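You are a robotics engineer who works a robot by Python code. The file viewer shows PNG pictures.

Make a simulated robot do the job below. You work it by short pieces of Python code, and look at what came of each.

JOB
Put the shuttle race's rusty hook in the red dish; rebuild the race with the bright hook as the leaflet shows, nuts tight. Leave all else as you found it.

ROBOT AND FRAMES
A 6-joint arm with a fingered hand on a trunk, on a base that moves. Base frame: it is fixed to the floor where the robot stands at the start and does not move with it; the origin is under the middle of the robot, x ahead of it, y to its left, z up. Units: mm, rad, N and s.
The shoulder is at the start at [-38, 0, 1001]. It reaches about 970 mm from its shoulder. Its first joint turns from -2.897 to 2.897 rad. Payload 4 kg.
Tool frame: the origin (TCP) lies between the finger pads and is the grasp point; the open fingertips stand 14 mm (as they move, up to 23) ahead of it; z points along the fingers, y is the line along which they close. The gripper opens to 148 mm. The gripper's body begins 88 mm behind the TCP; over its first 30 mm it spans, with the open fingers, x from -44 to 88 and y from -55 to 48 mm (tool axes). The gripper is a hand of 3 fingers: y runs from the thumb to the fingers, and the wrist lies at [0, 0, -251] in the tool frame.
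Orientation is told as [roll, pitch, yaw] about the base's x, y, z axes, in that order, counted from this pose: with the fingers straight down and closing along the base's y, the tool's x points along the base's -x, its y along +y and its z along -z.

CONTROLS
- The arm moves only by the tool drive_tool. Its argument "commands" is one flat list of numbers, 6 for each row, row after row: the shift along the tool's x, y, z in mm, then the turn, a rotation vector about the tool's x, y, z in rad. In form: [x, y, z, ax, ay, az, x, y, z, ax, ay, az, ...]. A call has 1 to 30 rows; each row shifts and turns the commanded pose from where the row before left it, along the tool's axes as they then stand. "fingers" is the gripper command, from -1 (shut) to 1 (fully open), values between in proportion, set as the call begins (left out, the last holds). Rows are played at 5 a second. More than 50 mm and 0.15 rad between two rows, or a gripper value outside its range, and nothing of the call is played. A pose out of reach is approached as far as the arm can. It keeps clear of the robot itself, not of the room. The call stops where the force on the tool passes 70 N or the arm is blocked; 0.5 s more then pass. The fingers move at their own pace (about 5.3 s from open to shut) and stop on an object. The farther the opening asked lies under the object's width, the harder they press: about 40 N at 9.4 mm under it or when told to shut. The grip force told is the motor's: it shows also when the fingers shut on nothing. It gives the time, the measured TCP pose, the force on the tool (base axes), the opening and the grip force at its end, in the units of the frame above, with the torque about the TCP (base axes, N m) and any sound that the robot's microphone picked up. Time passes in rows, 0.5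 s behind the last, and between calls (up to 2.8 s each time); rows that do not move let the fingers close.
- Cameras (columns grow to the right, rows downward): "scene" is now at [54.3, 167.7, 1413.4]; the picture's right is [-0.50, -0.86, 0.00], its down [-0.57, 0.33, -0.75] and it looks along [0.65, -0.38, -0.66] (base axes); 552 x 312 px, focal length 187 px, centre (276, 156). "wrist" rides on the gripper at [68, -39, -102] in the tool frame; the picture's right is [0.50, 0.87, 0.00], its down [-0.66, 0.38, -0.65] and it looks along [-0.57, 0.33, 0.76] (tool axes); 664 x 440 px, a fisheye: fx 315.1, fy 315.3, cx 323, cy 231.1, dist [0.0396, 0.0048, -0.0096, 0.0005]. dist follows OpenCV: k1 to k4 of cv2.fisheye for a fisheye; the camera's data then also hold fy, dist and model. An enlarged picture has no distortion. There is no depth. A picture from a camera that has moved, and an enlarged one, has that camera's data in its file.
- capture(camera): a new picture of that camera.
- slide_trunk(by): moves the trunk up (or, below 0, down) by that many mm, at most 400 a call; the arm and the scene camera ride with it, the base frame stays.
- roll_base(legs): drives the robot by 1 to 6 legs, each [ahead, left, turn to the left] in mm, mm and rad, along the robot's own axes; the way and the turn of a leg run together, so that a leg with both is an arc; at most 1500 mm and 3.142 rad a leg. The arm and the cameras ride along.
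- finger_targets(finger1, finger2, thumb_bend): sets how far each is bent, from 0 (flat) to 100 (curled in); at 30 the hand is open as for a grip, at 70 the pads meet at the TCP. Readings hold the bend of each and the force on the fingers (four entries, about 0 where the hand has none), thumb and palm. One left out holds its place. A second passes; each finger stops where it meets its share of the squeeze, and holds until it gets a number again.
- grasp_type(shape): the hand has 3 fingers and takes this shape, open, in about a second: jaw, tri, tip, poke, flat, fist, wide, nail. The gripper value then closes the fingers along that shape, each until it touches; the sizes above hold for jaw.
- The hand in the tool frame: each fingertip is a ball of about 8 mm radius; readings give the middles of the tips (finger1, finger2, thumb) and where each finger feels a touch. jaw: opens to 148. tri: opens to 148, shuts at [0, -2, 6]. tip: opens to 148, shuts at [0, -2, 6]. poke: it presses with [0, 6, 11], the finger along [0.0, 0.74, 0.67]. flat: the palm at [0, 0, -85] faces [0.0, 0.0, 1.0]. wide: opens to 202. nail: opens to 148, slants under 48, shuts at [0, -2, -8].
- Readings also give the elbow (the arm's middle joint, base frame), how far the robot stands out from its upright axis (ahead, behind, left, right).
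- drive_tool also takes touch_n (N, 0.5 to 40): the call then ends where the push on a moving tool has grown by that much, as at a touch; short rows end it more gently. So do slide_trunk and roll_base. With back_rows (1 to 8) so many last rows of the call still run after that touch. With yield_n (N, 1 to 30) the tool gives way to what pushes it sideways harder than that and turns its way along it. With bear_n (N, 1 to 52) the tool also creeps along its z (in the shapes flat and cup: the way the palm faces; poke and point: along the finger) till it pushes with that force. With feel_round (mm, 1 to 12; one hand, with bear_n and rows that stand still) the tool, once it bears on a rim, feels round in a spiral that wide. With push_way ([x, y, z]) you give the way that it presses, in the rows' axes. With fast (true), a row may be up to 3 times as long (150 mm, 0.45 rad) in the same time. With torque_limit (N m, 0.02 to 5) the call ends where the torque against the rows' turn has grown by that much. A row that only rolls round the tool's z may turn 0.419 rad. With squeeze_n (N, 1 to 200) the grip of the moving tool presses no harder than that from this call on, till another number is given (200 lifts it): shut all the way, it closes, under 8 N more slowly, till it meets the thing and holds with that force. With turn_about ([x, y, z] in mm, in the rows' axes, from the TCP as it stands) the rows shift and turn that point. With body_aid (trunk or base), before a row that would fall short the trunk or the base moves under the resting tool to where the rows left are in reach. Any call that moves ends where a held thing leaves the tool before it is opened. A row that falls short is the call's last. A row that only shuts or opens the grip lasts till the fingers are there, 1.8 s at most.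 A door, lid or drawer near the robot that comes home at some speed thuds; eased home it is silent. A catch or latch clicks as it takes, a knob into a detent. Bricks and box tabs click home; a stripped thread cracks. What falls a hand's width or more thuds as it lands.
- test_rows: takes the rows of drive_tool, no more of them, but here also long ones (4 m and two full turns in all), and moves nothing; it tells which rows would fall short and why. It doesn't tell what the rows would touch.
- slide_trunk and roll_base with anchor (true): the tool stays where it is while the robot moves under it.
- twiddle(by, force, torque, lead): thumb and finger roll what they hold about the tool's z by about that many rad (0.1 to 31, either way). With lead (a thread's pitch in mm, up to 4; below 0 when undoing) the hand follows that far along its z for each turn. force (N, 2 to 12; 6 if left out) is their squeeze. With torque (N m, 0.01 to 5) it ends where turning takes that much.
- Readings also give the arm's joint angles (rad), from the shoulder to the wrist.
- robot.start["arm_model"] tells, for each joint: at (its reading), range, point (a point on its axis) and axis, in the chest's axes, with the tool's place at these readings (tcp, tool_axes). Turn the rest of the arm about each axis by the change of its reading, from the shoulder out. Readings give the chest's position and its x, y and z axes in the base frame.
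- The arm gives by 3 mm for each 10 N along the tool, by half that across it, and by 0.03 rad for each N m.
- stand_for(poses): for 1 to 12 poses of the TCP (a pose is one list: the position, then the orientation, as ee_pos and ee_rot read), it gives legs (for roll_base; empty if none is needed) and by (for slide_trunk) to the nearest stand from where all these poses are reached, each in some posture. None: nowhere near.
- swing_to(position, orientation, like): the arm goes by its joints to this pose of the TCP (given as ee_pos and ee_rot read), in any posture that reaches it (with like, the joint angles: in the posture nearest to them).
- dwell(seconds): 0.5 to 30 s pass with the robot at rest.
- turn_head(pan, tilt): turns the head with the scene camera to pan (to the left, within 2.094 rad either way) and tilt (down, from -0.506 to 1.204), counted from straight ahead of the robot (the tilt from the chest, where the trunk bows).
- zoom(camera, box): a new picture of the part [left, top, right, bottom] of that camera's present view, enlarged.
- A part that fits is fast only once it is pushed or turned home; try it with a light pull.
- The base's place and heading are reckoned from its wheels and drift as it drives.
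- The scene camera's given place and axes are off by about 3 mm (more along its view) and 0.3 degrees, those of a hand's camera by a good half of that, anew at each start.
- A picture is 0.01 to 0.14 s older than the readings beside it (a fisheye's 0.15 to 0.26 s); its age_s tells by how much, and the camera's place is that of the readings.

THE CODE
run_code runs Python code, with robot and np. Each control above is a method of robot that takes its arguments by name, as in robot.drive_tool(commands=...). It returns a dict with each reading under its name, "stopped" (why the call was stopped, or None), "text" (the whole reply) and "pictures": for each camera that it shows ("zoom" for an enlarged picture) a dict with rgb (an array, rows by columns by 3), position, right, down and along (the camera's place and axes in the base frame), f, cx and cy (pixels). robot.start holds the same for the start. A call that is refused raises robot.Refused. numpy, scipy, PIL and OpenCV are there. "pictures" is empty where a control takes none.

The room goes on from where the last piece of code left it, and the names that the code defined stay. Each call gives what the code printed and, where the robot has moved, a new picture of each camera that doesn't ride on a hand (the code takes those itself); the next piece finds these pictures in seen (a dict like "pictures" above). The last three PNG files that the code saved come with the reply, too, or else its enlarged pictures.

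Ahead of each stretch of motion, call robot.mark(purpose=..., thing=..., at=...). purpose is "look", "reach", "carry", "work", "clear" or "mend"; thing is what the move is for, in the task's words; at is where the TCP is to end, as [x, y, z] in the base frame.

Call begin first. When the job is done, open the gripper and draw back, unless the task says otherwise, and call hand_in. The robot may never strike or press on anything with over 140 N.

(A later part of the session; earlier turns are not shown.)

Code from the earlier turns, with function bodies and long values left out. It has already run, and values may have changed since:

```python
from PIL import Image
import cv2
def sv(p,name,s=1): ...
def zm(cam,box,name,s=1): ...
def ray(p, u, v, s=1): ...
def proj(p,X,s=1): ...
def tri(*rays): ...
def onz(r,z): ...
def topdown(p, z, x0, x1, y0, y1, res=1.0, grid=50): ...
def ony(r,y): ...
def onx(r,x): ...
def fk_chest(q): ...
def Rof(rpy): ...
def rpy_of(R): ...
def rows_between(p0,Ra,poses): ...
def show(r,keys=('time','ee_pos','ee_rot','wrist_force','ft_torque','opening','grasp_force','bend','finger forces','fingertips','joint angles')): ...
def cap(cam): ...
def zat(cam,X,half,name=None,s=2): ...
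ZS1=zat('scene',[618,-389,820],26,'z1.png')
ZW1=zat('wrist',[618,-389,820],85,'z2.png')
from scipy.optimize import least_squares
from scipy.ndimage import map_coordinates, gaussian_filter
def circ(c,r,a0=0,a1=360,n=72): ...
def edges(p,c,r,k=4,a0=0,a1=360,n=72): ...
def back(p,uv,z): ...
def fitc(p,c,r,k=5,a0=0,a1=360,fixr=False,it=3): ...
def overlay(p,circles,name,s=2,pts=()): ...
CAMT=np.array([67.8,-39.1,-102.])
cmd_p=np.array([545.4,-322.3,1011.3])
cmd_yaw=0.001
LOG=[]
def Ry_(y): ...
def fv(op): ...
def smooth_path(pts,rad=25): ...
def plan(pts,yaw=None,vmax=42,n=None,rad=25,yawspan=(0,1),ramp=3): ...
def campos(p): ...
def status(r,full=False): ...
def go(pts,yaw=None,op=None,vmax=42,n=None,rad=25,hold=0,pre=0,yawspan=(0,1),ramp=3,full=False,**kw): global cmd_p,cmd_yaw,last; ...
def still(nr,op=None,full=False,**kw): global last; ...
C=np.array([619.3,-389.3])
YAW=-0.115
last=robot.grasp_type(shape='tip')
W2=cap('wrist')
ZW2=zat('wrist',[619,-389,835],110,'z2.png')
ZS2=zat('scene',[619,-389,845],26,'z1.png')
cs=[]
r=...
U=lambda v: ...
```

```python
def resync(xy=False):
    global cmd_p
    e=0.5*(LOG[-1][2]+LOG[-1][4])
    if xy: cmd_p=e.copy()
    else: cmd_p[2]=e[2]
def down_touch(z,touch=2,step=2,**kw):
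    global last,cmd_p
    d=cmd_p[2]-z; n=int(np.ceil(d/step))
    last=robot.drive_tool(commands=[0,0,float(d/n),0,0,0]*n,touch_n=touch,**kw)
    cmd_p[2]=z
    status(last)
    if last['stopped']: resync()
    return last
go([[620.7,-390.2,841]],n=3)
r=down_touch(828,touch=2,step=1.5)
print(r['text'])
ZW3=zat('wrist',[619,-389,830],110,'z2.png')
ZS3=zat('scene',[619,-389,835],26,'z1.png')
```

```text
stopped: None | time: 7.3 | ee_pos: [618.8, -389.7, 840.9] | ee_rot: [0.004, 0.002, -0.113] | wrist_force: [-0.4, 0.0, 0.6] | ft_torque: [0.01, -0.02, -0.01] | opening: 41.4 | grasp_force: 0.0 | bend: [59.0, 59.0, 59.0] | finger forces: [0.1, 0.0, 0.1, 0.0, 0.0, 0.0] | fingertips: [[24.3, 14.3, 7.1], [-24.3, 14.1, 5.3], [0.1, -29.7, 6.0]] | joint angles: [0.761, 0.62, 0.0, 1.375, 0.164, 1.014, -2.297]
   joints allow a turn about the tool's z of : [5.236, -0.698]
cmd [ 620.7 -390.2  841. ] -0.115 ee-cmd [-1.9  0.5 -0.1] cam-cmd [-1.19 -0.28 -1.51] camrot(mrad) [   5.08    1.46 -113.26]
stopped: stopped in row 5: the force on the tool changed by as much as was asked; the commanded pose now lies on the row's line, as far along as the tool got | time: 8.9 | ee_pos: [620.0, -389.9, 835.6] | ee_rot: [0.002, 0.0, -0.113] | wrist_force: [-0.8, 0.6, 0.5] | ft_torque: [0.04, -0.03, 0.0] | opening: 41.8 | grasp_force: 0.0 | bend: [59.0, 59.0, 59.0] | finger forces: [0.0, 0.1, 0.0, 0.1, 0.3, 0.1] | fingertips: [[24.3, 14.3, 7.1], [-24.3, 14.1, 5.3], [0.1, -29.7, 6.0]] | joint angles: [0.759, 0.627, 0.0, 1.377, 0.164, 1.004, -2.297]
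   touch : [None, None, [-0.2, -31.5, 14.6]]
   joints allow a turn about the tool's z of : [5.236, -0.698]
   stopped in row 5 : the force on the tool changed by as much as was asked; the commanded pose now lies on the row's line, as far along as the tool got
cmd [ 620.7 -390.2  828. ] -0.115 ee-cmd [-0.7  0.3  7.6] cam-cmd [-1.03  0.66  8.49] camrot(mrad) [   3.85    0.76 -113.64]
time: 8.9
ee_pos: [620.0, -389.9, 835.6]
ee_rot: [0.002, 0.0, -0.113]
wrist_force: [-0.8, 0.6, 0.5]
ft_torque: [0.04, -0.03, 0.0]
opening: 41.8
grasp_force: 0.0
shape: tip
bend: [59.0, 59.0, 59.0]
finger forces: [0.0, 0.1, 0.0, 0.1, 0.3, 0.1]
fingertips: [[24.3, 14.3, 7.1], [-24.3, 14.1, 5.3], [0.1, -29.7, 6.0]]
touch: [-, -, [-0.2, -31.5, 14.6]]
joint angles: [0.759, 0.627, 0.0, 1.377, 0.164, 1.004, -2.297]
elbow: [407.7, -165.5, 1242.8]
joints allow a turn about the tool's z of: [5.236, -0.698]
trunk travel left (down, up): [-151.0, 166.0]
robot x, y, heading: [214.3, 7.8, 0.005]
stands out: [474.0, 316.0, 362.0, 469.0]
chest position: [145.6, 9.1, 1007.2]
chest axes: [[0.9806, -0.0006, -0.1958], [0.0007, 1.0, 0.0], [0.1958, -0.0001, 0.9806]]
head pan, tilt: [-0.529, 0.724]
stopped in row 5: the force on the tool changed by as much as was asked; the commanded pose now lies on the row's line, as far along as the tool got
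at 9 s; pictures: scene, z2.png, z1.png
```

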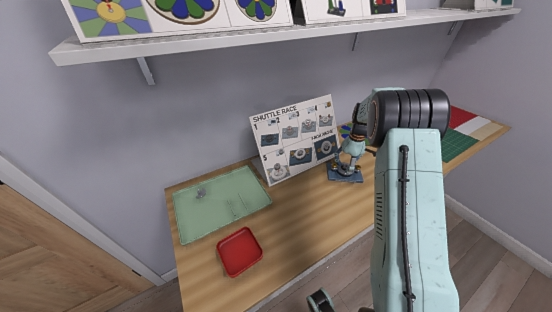

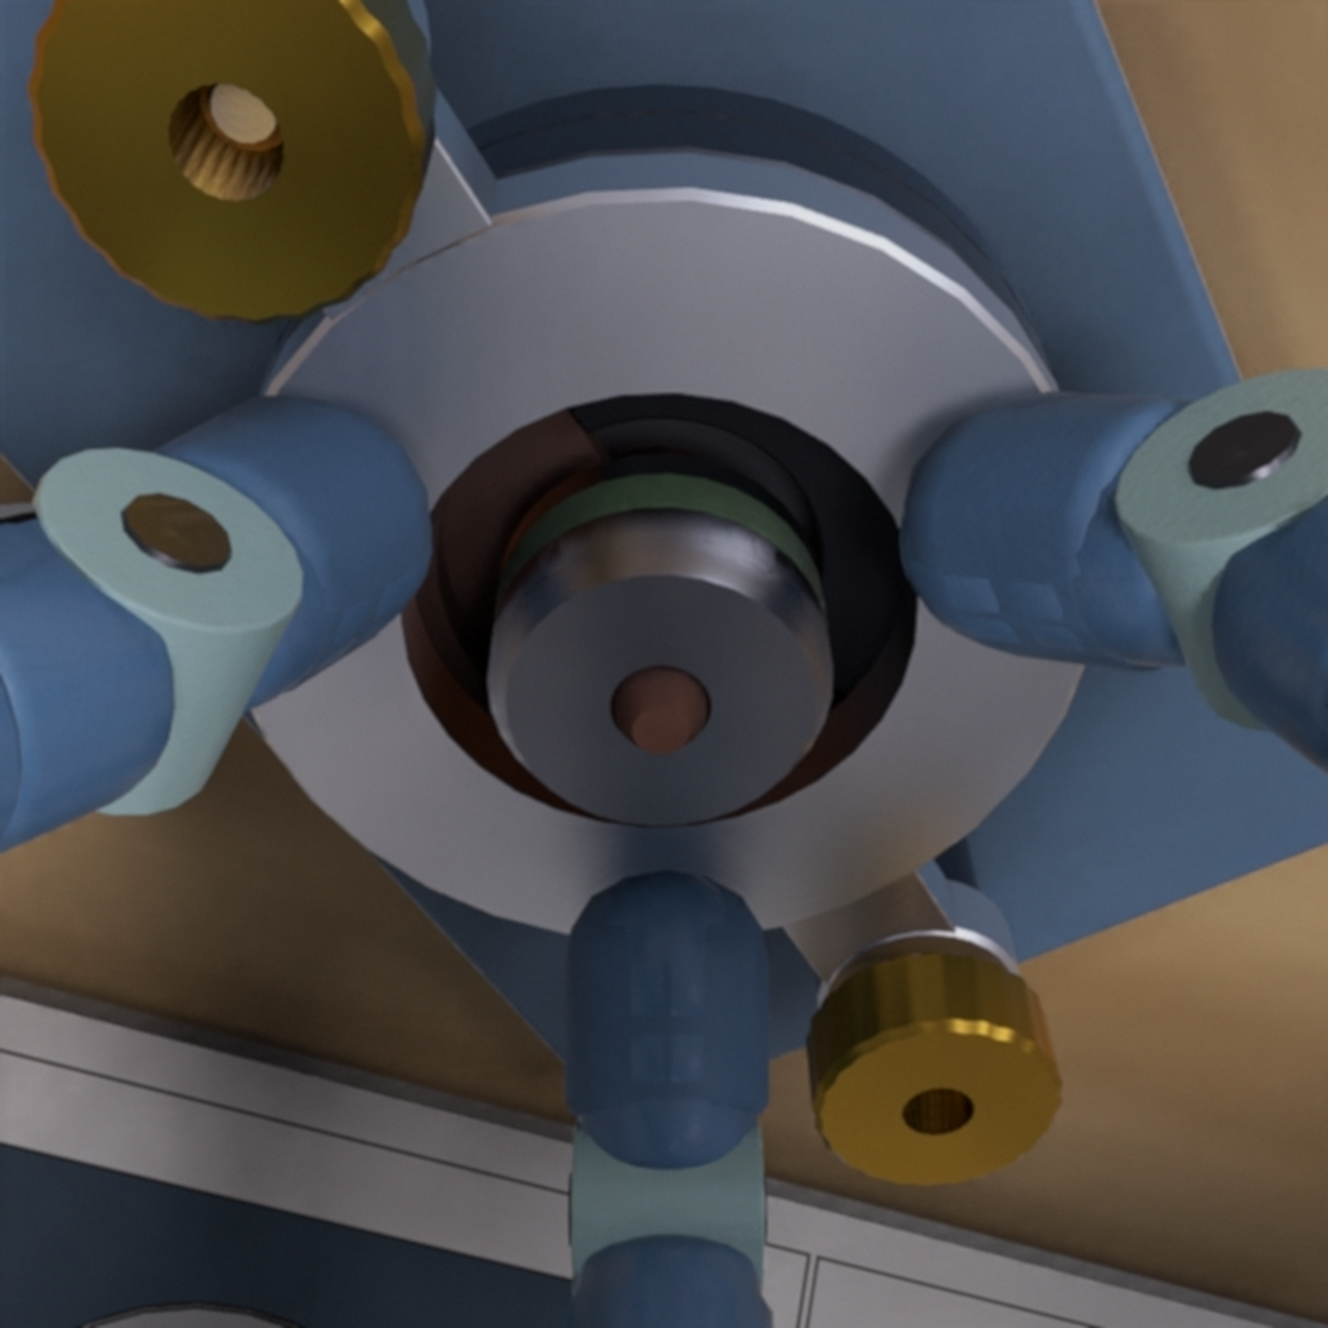

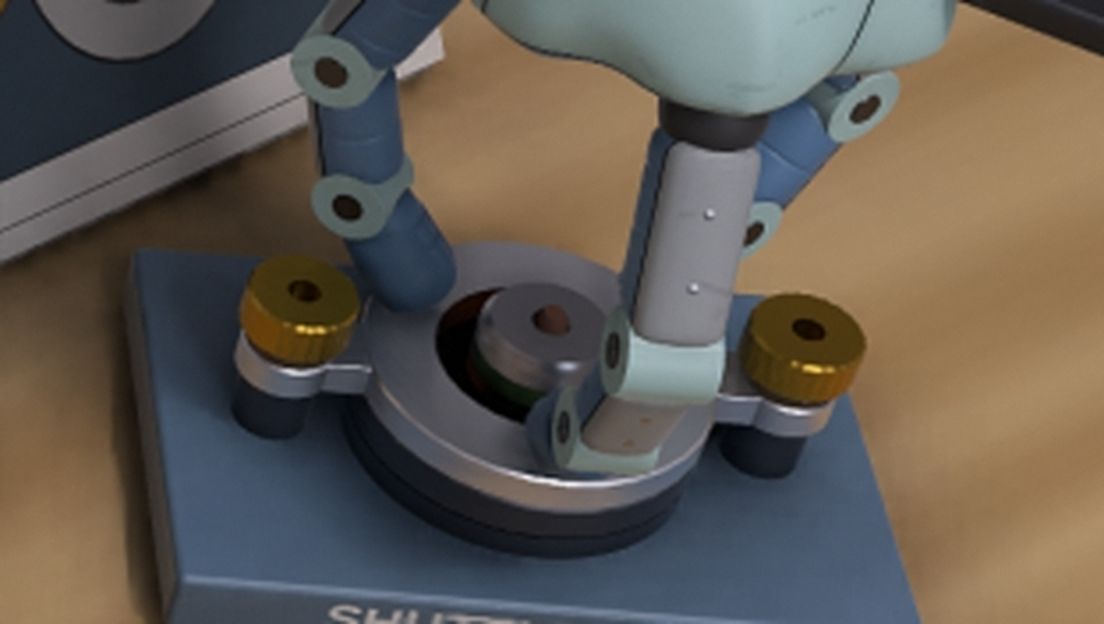

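```python
r=still(5,op=0,squeeze_n=8)
ZW4=zm('wrist',[213,110,433,330],'z2.png',2)
ZS4=zat('scene',[619,-389,835],26,'z1.png')
```

```text
stopped: None | time: 11.1 | ee_pos: [620.0, -389.9, 835.5] | ee_rot: [0.002, 0.0, -0.113] | wrist_force: [-1.1, 0.4, 0.4] | ft_torque: [-0.02, -0.01, -0.03] | opening: 21.9 | grasp_force: 5.8 | bend: [65.0, 64.0, 64.0] | finger forces: [4.4, 5.4, 0.0, 0.0, 5.4, 0.1] | fingertips: [[16.4, 9.9, 6.4], [-17.3, 10.1, 5.8], [0.5, -18.3, 6.5]] | joint angles: [0.759, 0.627, 0.0, 1.377, 0.164, 1.004, -2.297]
   mean force : [-0.08, 0.02, 0.31]
   touch : [[10.7, 6.1, 6.0], [-11.9, 5.3, 5.4], [-1.1, -12.8, 5.9]]
   joints allow a turn about the tool's z of : [5.236, -0.698]
cmd [ 620.7  -390.2   836.05] -0.115 ee-cmd [-0.7   0.3  -0.55] cam-cmd [-1.04  0.6   0.36] camrot(mrad) [   4.23    0.86 -113.6 ]
at 11 s; pictures: scene, z2.png, z1.png
```

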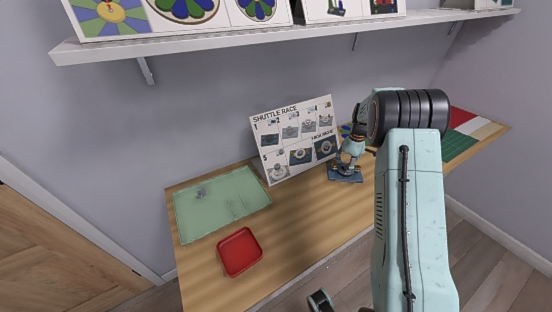

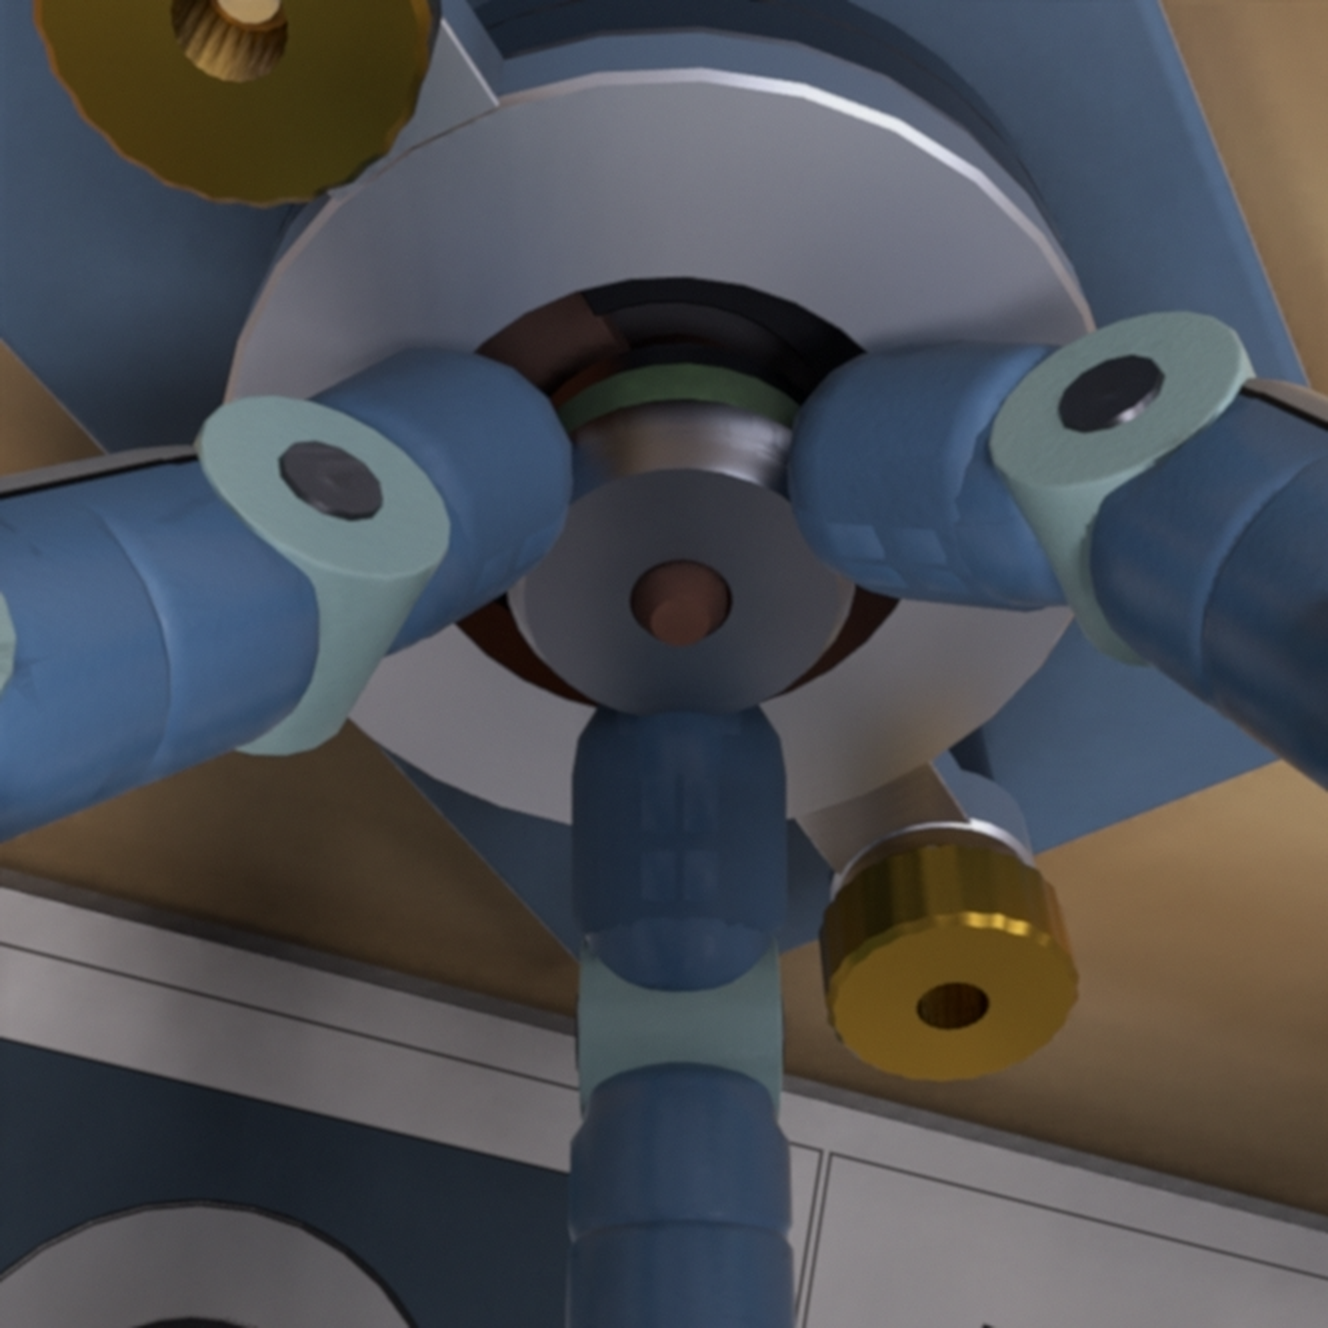

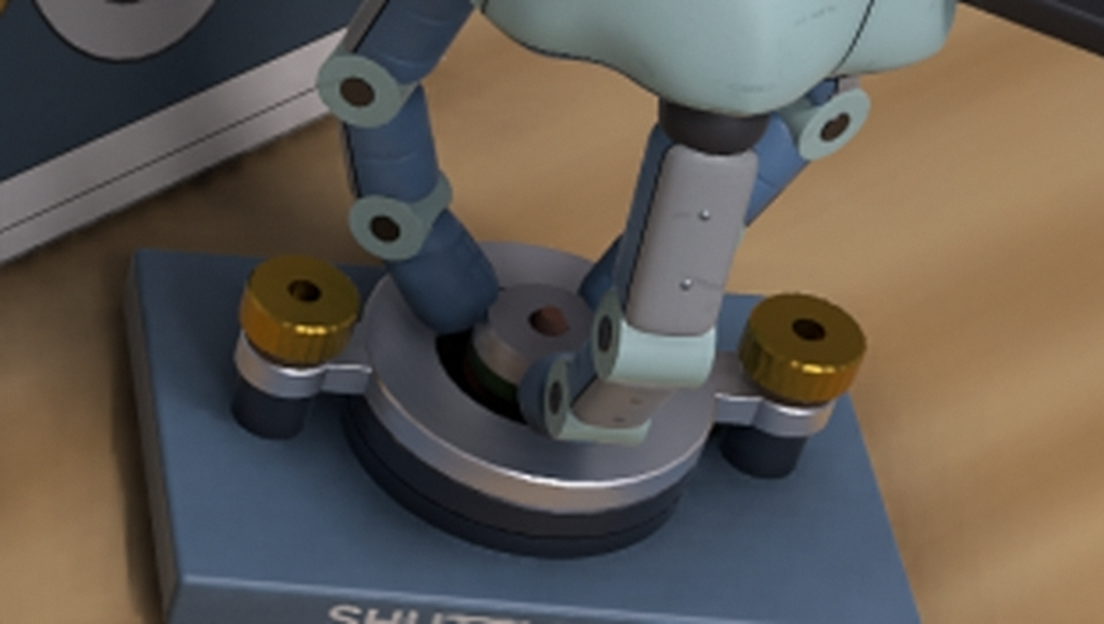

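```python
P_bob=cmd_p.copy()
robot.mark(purpose='carry',thing='bobbin case',at=[560,-170,802])
go([[cmd_p[0],cmd_p[1],864]],vmax=8,ramp=2)
ZW5=zm('wrist',[213,110,433,330],'z2.png',2)
ZS5=zat('scene',[619,-389,835],26,'z1.png')
if last['stopped'] is None and last['opening']>18:
    go([[cmd_p[0]-8,cmd_p[1]+20,878],[560,-170,878],[560,-170,816]],rad=35)
    ZS6=zat('scene',[560,-170,800],26,'z3.png')
```

```text
stopped: stopped in row 6: the held thing left the tool; the commanded pose is now the measured one | time: 12.4 | ee_pos: [620.5, -390.3, 861.5] | ee_rot: [0.002, 0.0, -0.113] | wrist_force: [-0.2, -0.2, 0.5] | ft_torque: [0.03, 0.01, -0.01] | opening: 9.6 | grasp_force: 0.3 | bend: [69.0, 68.0, 68.0] | finger forces: [0.1, 0.1, 0.0, 0.0, 0.0, 0.1] | fingertips: [[10.4, 6.2, 4.3], [-10.2, 5.8, 5.4], [-0.4, -12.4, 6.9]] | joint angles: [0.766, 0.592, 0.0, 1.358, 0.159, 1.056, -2.295]
   joints allow a turn about the tool's z of : [5.236, -0.698]
   stopped in row 6 : the held thing left the tool; the commanded pose is now the measured one
cmd [ 620.7 -390.2  864. ] -0.115 ee-cmd [-0.2 -0.1 -2.5] cam-cmd [-1.58 -0.43 -0.93] camrot(mrad) [   4.1     1.37 -114.06]
at 13 s; pictures: scene, z2.png, z1.png
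```

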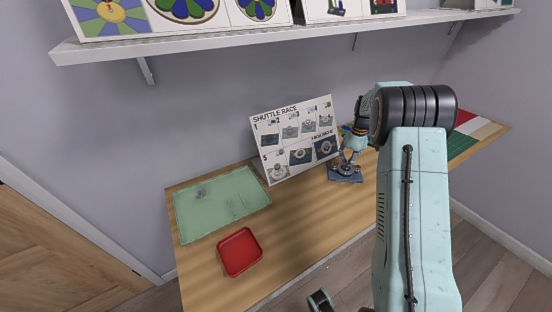

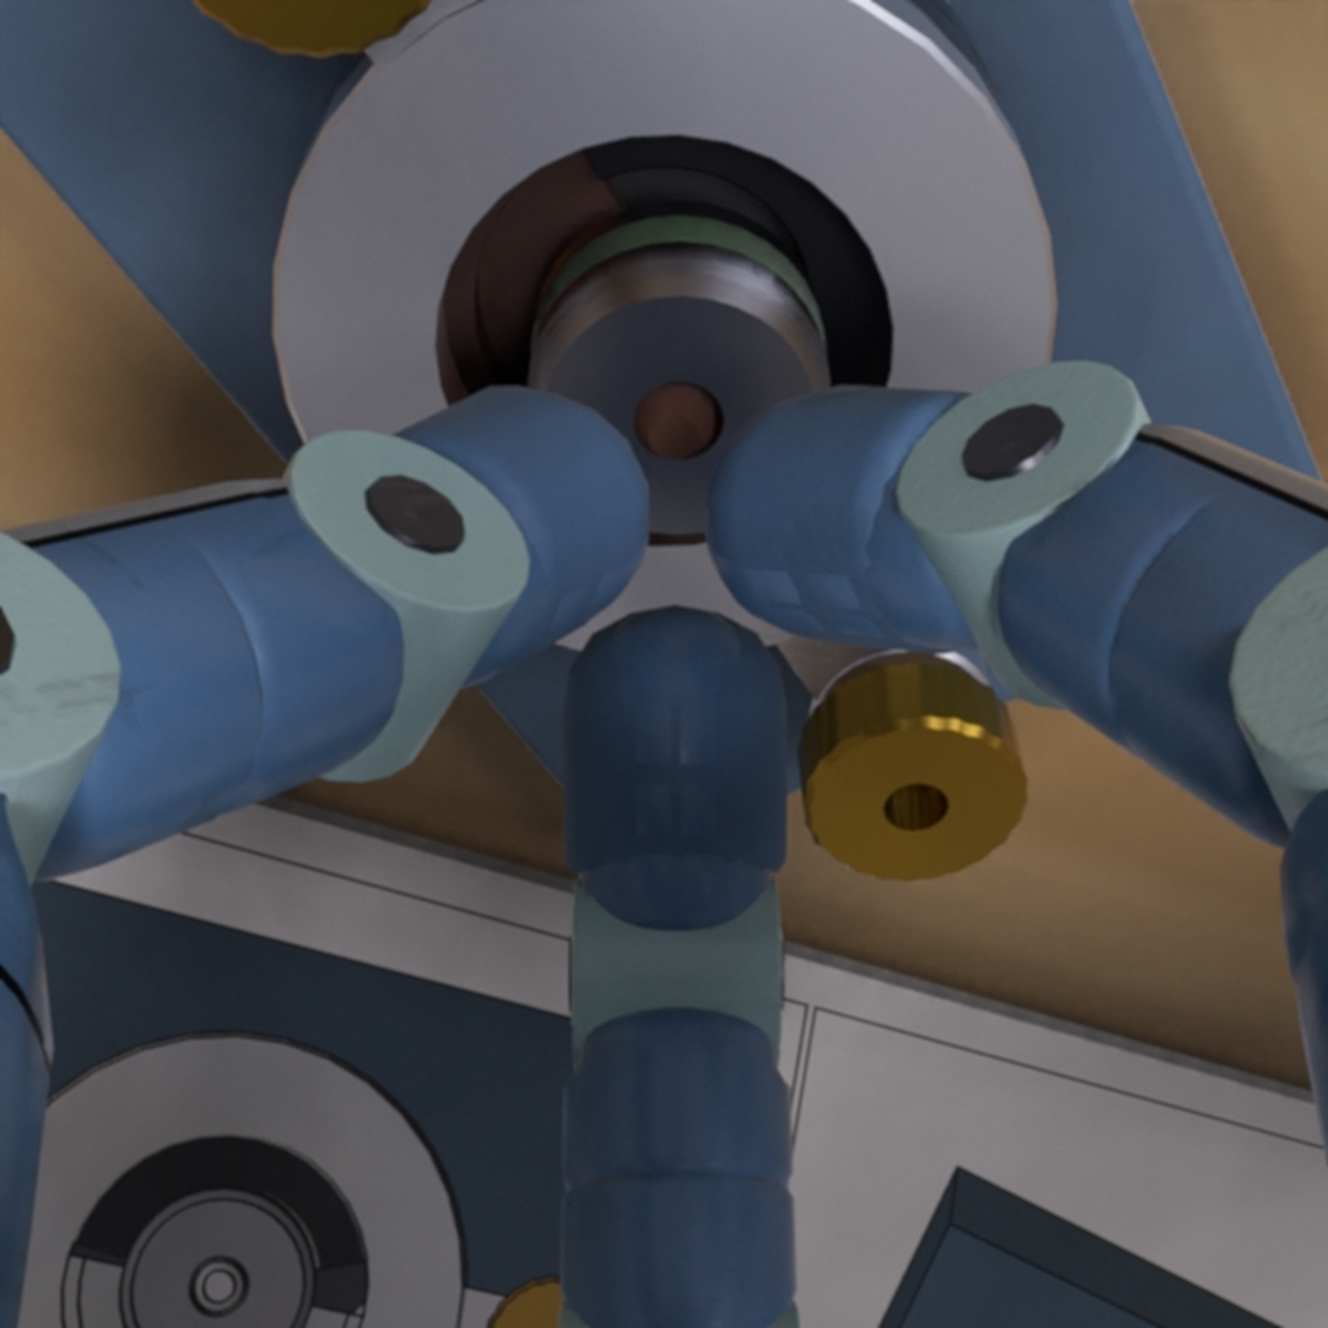

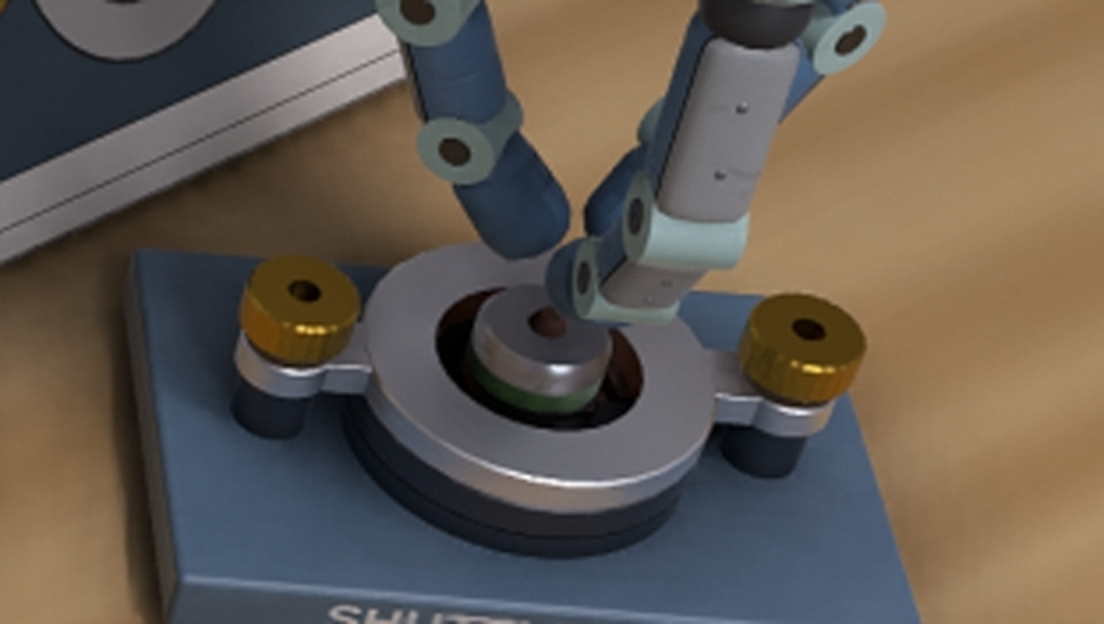

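```python
cmd_p=np.array([620.6,-390.3,862.3])
robot.mark(purpose='mend',thing='bobbin case',at=[620.7,-390.2,835.5])
go([[620.9,-390.4,850]],op=38,n=4)
go([[620.9,-390.4,839]],n=2)
down_touch(831,touch=3,step=1.5)
still(5,op=0,squeeze_n=18)
ZW4=zm('wrist',[213,110,433,330],'z1.png',2)
go([cmd_p+[0,0,2.5]],n=2,hold=2)
ZW5=zm('wrist',[213,110,433,330],'z2.png',2)
```

```text
stopped: None | time: 13.9 | ee_pos: [619.7, -389.1, 850.0] | ee_rot: [0.002, 0.0, -0.113] | wrist_force: [0.7, 0.3, 0.7] | ft_torque: [-0.02, -0.01, 0.0] | opening: 36.2 | grasp_force: 0.0 | bend: [60.0, 60.0, 60.0] | finger forces: [0.0, 0.0, 0.0, 0.1, 0.0, 0.0] | fingertips: [[23.1, 12.8, 5.6], [-24.1, 13.1, 6.2], [-0.2, -27.3, 6.0]] | joint angles: [0.763, 0.606, 0.0, 1.37, 0.162, 1.03, -2.295]
   joints allow a turn about the tool's z of : [5.236, -0.698]
cmd [ 620.9 -390.4  850. ] -0.115 ee-cmd [-1.2  1.3  0. ] cam-cmd [-0.91  0.26  0.66] camrot(mrad) [   1.61    0.12 -113.16]
stopped: None | time: 14.8 | ee_pos: [621.5, -388.5, 838.1] | ee_rot: [0.002, 0.0, -0.113] | wrist_force: [0.7, 0.2, 0.5] | ft_torque: [-0.01, 0.0, 0.0] | opening: 36.2 | grasp_force: 0.1 | bend: [60.0, 60.0, 60.0] | finger forces: [0.0, 0.0, 0.1, 0.0, 0.1, 0.0] | fingertips: [[23.1, 12.8, 5.6], [-24.1, 13.1, 6.2], [-0.2, -27.3, 6.0]] | joint angles: [0.759, 0.62, 0.0, 1.379, 0.164, 1.007, -2.295]
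   joints allow a turn about the tool's z of : [5.236, -0.698]
cmd [ 620.9 -390.4  839. ] -0.115 ee-cmd [ 0.6  1.9 -0.9] cam-cmd [-1.01  2.55 -0.29] camrot(mrad) [   3.52    1.87 -114.87]
stopped: stopped in row 5: the force on the tool changed by as much as was asked; the commanded pose now lies on the row's line, as far along as the tool got | time: 16.3 | ee_pos: [619.4, -389.2, 836.2] | ee_rot: [0.002, 0.0, -0.113] | wrist_force: [0.1, 0.1, 1.0] | ft_torque: [-0.03, 0.01, -0.01] | opening: 36.5 | grasp_force: 0.1 | bend: [60.0, 60.0, 60.0] | finger forces: [0.0, 0.2, 0.1, 0.0, 0.4, 0.0] | fingertips: [[23.1, 12.8, 5.6], [-24.1, 13.1, 6.2], [-0.2, -27.3, 6.0]] | joint angles: [0.759, 0.625, 0.0, 1.381, 0.164, 1.002, -2.297]
   touch : [None, None, [-0.4, -29.5, 14.6]]
   joints allow a turn about the tool's z of : [5.236, -0.698]
   stopped in row 5 : the force on the tool changed by as much as was asked; the commanded pose now lies on the row's line, as far along as the tool got
cmd [ 620.9 -390.4  831. ] -0.115 ee-cmd [-1.5  1.2  5.2] cam-cmd [-1.32  1.17  4.51] camrot(mrad) [   2.6     1.37 -113.26]
stopped: None | time: 18.3 | ee_pos: [619.4, -389.6, 835.9] | ee_rot: [0.002, 0.0, -0.113] | wrist_force: [-0.5, -1.6, 1.2] | ft_torque: [-0.02, 0.01, 0.02] | opening: 19.3 | grasp_force: 17.8 | bend: [65.0, 64.0, 65.0] | finger forces: [16.3, 17.3, 0.1, 0.0, 18.5, 0.0] | fingertips: [[15.0, 8.9, 5.1], [-15.2, 10.1, 6.6], [0.6, -16.7, 5.3]] | joint angles: [0.759, 0.625, 0.0, 1.381, 0.164, 1.002, -2.297]
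   mean force : [-0.2, -0.83, 0.43]
   touch : [[11.4, 7.3, 5.5], [-11.3, 7.3, 5.4], [-1.0, -12.0, 5.9]]
   joints allow a turn about the tool's z of : [5.236, -0.698]
cmd [ 620.9  -390.4   835.86] -0.115 ee-cmd [-1.5   0.8   0.04] cam-cmd [-1.46  0.84 -0.67] camrot(mrad) [   2.34    1.66 -113.28]
stopped: None | time: 19.2 | ee_pos: [620.3, -390.3, 837.4] | ee_rot: [0.002, 0.0, -0.113] | wrist_force: [0.3, -0.8, 0.4] | ft_torque: [-0.02, 0.0, 0.0] | opening: 19.3 | grasp_force: 17.8 | bend: [65.0, 64.0, 65.0] | finger forces: [16.5, 17.5, 0.0, 0.0, 18.0, 0.1] | fingertips: [[15.0, 8.9, 5.1], [-15.2, 10.1, 6.6], [0.6, -16.7, 5.3]] | joint angles: [0.759, 0.623, 0.0, 1.379, 0.164, 1.005, -2.297]
   mean force : [-0.31, -0.67, 0.15]
   touch : [[10.8, 6.7, 4.9], [-11.6, 6.7, 5.7], [-1.0, -12.1, 5.3]]
   joints allow a turn about the tool's z of : [5.236, -0.698]
cmd [ 620.9  -390.4   838.36] -0.115 ee-cmd [-0.6   0.1  -0.96] cam-cmd [-0.88 -0.04  0.62] camrot(mrad) [   3.72    1.11 -113.49]
at 19 s; pictures: scene, z1.png, z2.png
```

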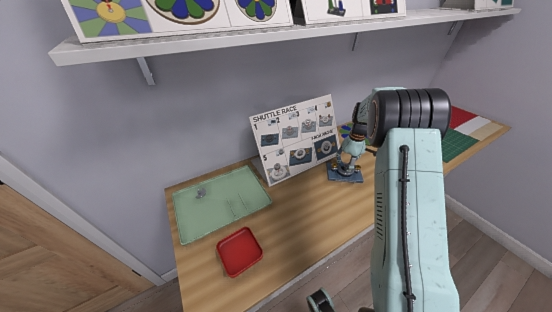

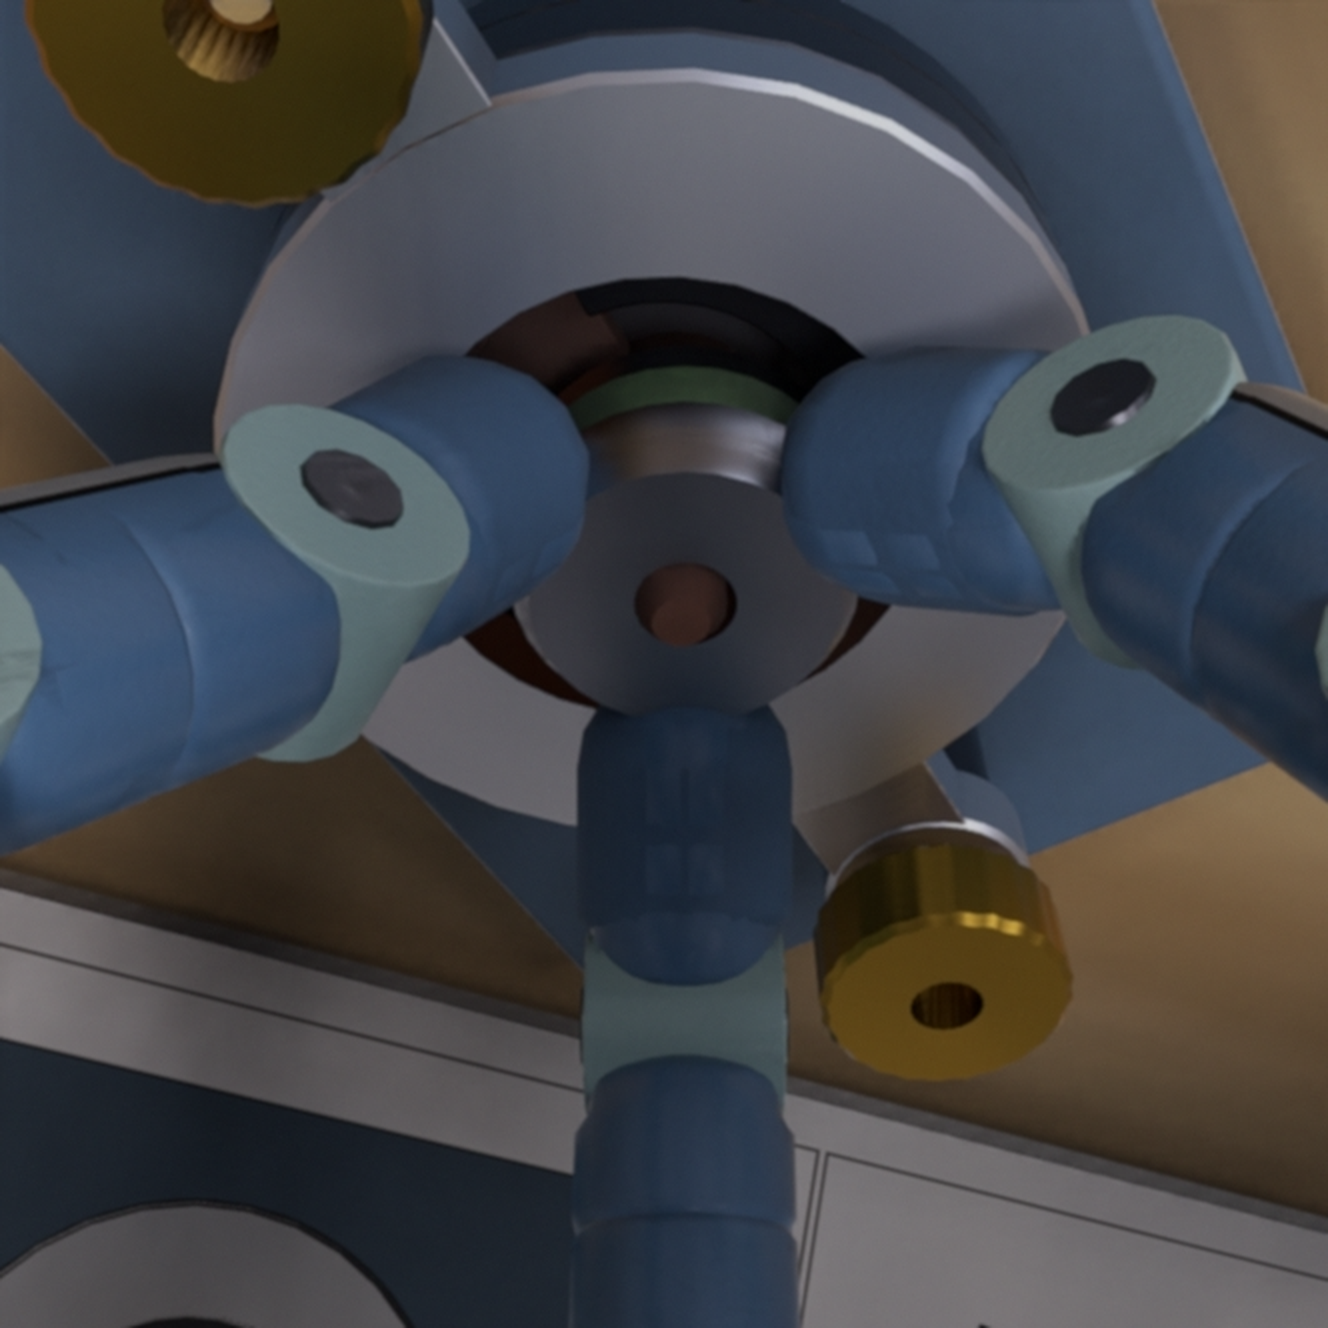

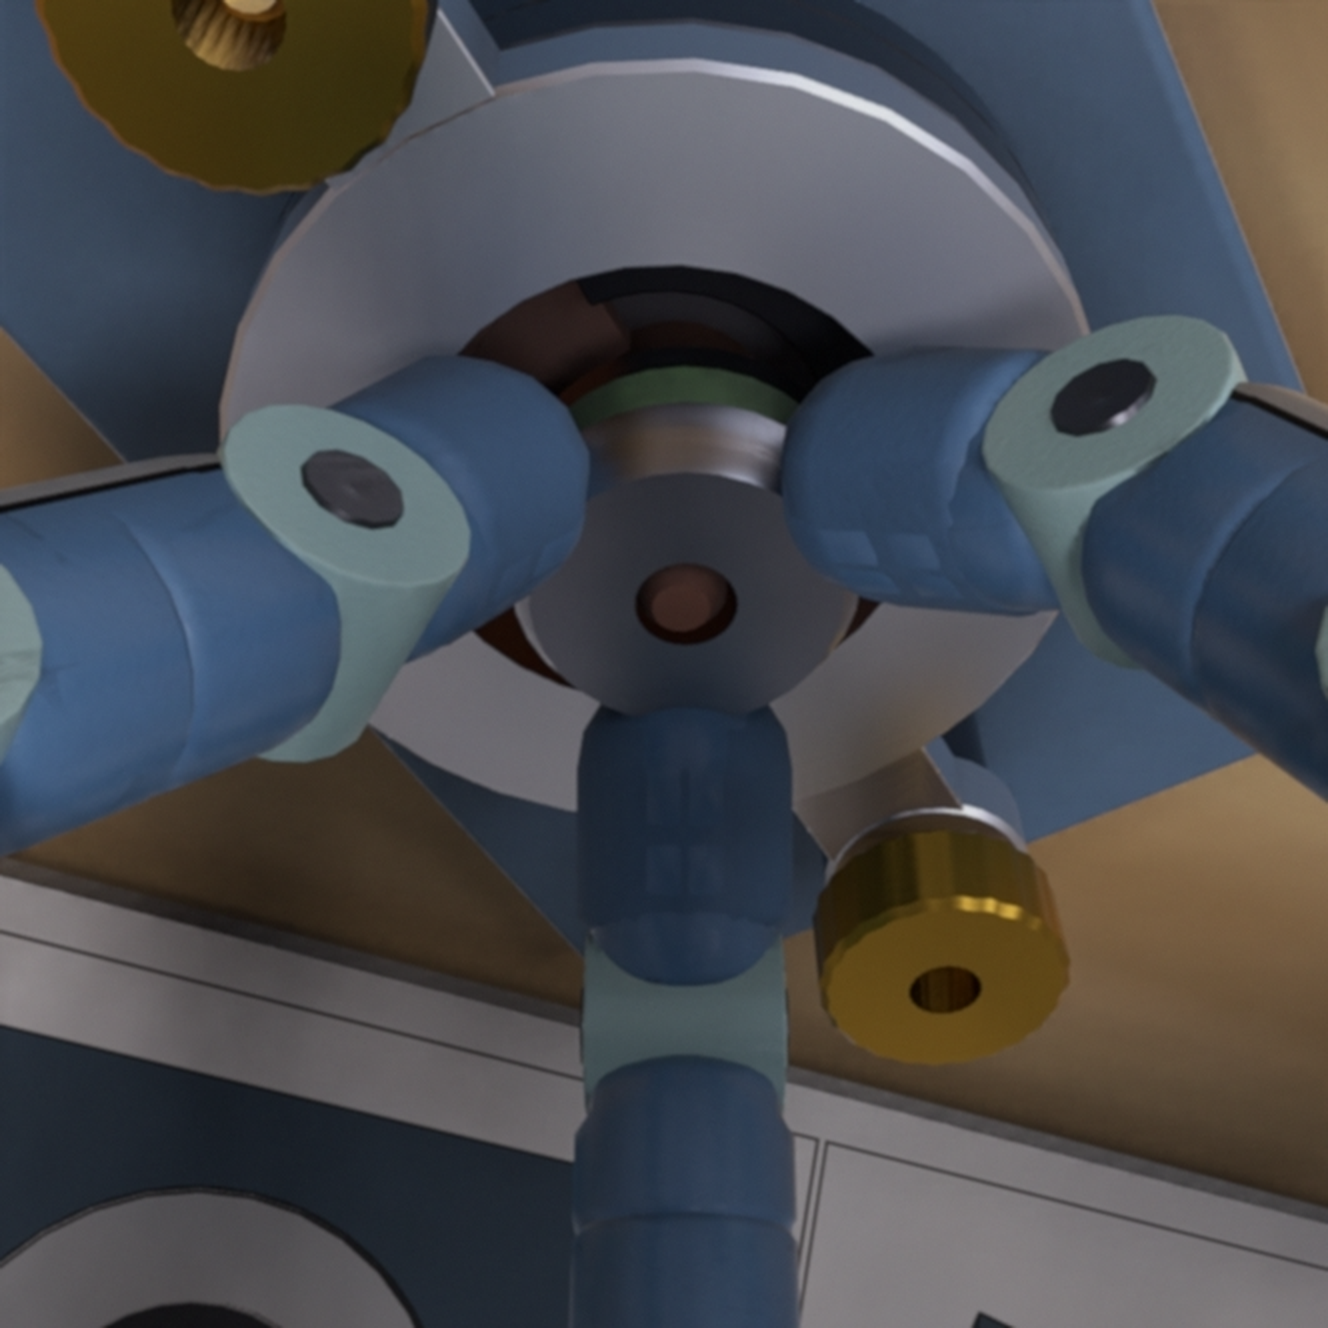

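```python
go([cmd_p+[0.0,-0.7,2],[cmd_p[0],cmd_p[1]-0.7,860]],vmax=2.2,ramp=2,rad=1,touch_n=5)
ZW5=zm('wrist',[213,110,433,330],'z2.png',2)
ZS5=zat('scene',[619,-389,835],26,'z1.png')
```

```text
stopped: None | time: 21.8 | ee_pos: [619.6, -390.7, 859.4] | ee_rot: [0.002, 0.0, -0.113] | wrist_force: [-0.1, 0.0, -0.4] | ft_torque: [-0.01, 0.01, -0.01] | opening: 19.4 | grasp_force: 17.7 | bend: [65.0, 64.0, 65.0] | finger forces: [16.1, 18.5, 0.1, 0.0, 17.8, 0.0] | fingertips: [[14.6, 9.2, 5.9], [-17.0, 9.1, 5.6], [0.6, -16.7, 5.3]] | joint angles: [0.766, 0.599, 0.0, 1.358, 0.161, 1.051, -2.295]
   touch : [[10.8, 7.4, 6.5], [-11.7, 7.0, 5.4], [-1.2, -11.3, 6.5]]
   joints allow a turn about the tool's z of : [5.236, -0.698]
cmd [ 620.9 -391.1  860. ] -0.115 ee-cmd [-1.3  0.4 -0.6] cam-cmd [-0.29  1.03 -1.24] camrot(mrad) [   4.36    0.25 -113.38]
at 22 s; pictures: scene, z2.png, z1.png
```

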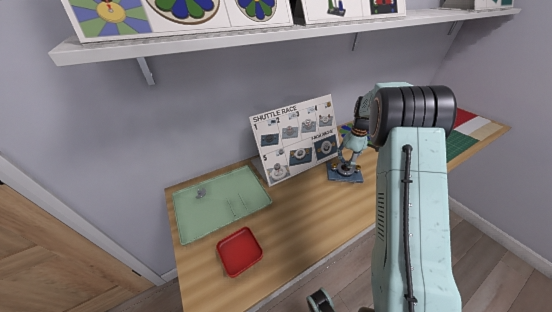

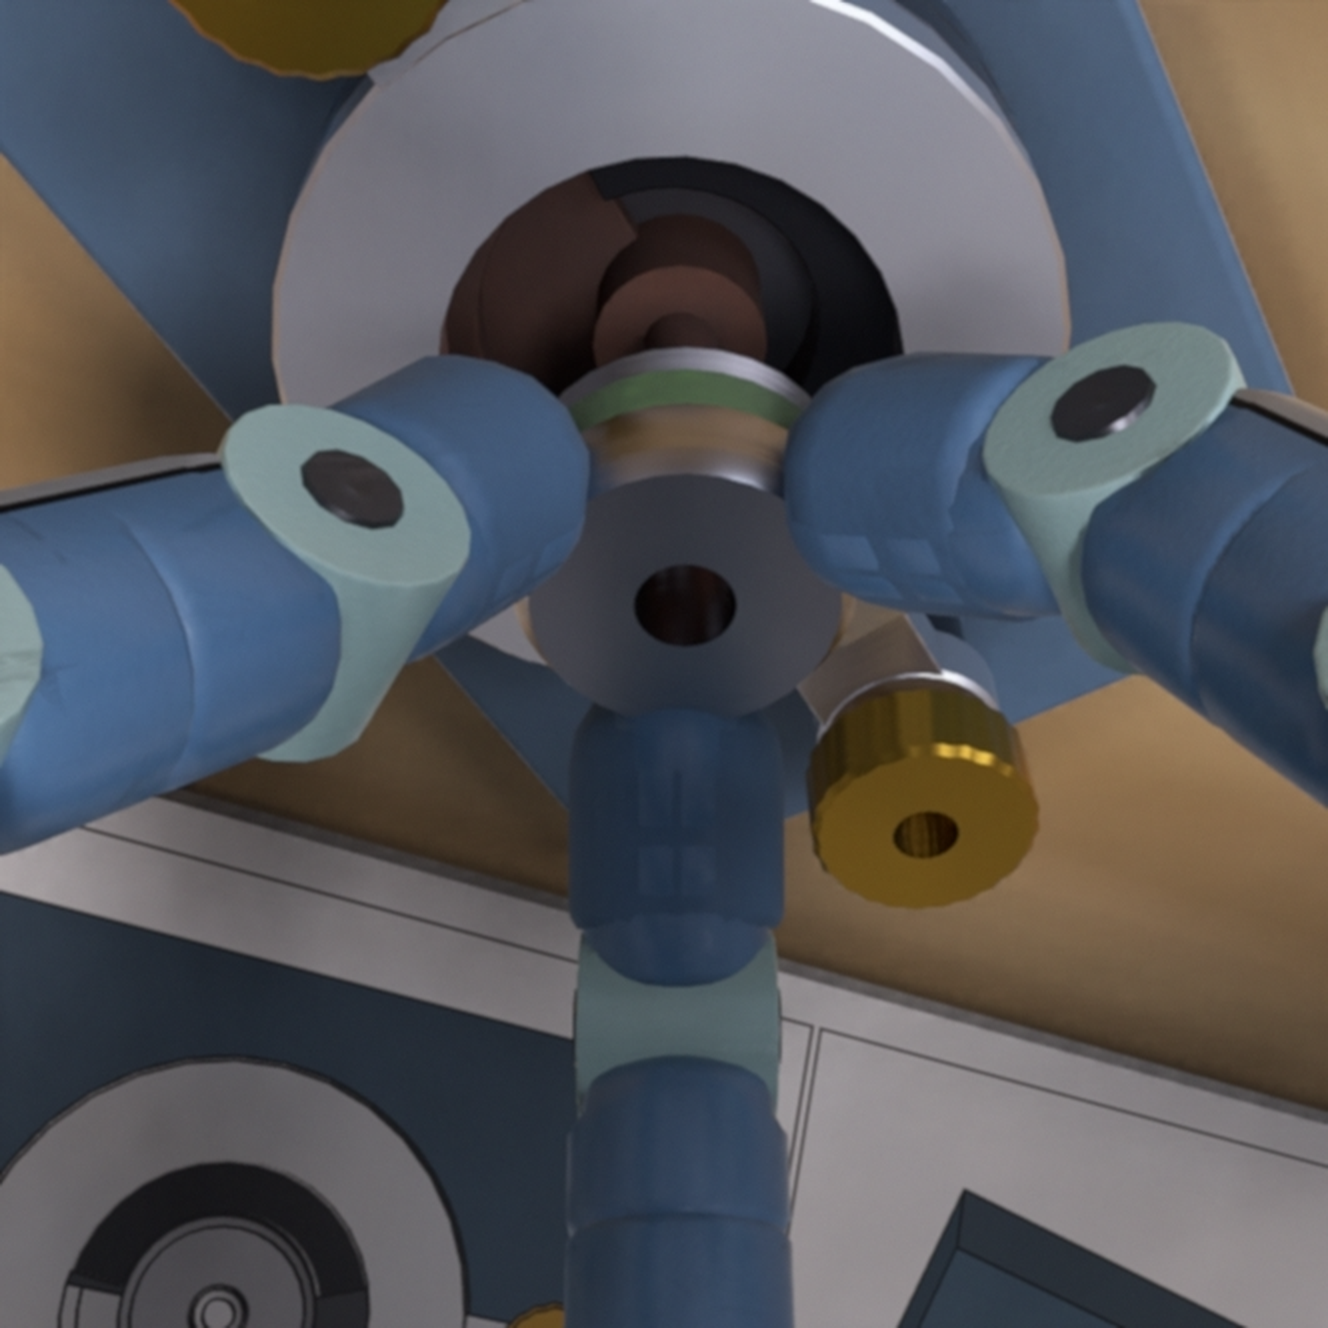

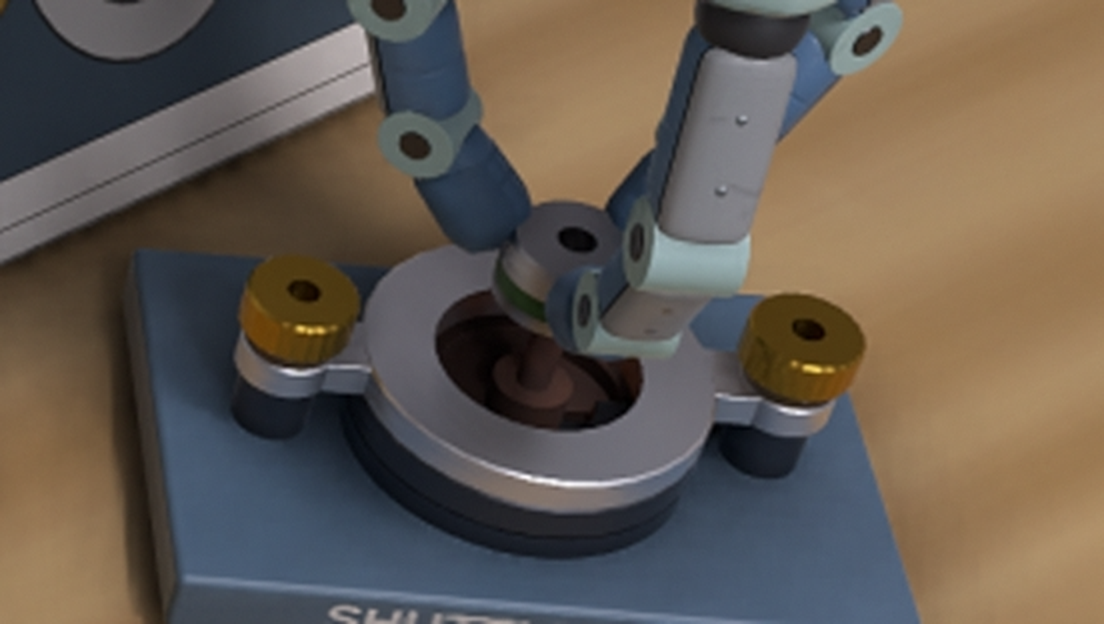

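```python
REF_bob=dict(cmd=cmd_p.copy(),w=ZW5,s=ZS5)
robot.mark(purpose='carry',thing='bobbin case',at=[560,-170,805])
go([[cmd_p[0],cmd_p[1],880],[560,-170,872],[560,-170,813]],rad=35)
ZS6=zat('scene',[560,-170,800],26,'z1.png')
if last['stopped'] is None:
    down_touch(799,touch=2,step=1.5)
ZW6=zm('wrist',[213,110,433,330],'z2.png',1)
ZS6=zat('scene',[560,-170,800],26,'z3.png')
```

```text
stopped: None | time: 24.2 | ee_pos: [558.3, -168.8, 812.5] | ee_rot: [0.002, 0.002, -0.113] | wrist_force: [0.2, -0.1, -0.7] | ft_torque: [-0.01, -0.01, -0.01] | opening: 19.2 | grasp_force: 18.0 | bend: [65.0, 64.0, 65.0] | finger forces: [16.9, 17.9, 0.1, 0.1, 18.4, 0.1] | fingertips: [[14.6, 9.2, 5.9], [-15.9, 10.9, 6.5], [0.6, -16.7, 5.3]] | joint angles: [0.454, 0.258, 0.0, 2.093, 0.154, 0.621, -2.03]
   touch : [[11.2, 6.0, 6.5], [-12.0, 6.1, 6.8], [-0.9, -11.5, 6.9]]
   joints allow a turn about the tool's z of : [5.061, -0.873]
cmd [ 560. -170.  813.] -0.115 ee-cmd [-1.7  1.2 -0.5] cam-cmd [-1.98  0.72 -0.1 ] camrot(mrad) [   2.7     2.95 -113.06]
stopped: stopped in row 10: the force on the tool changed by as much as was asked; the commanded pose now lies on the row's line, as far along as the tool got | time: 27.2 | ee_pos: [559.0, -170.2, 799.4] | ee_rot: [0.002, 0.0, -0.113] | wrist_force: [0.4, -0.4, 0.9] | ft_torque: [-0.01, 0.0, -0.02] | opening: 19.2 | grasp_force: 18.5 | bend: [65.0, 64.0, 65.0] | finger forces: [16.9, 19.1, 0.0, 0.1, 18.5, 0.1] | fingertips: [[14.9, 9.0, 5.2], [-15.9, 10.9, 6.5], [0.6, -16.7, 5.3]] | joint angles: [0.454, 0.288, 0.0, 2.094, 0.162, 0.588, -2.04]
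   touch : [[10.9, 6.9, 4.8], [-12.3, 7.1, 6.2], [-0.4, -11.6, 5.5]]
   joints allow a turn about the tool's z of : [5.061, -0.873]
   stopped in row 10 : the force on the tool changed by as much as was asked; the commanded pose now lies on the row's line, as far along as the tool got
cmd [ 560. -170.  799.] -0.115 ee-cmd [-1.  -0.2  0.4] cam-cmd [-1.26 -0.19  0.83] camrot(mrad) [   4.84    0.96 -113.04]
at 27 s; pictures: scene, z1.png, z2.png, z3.png
```

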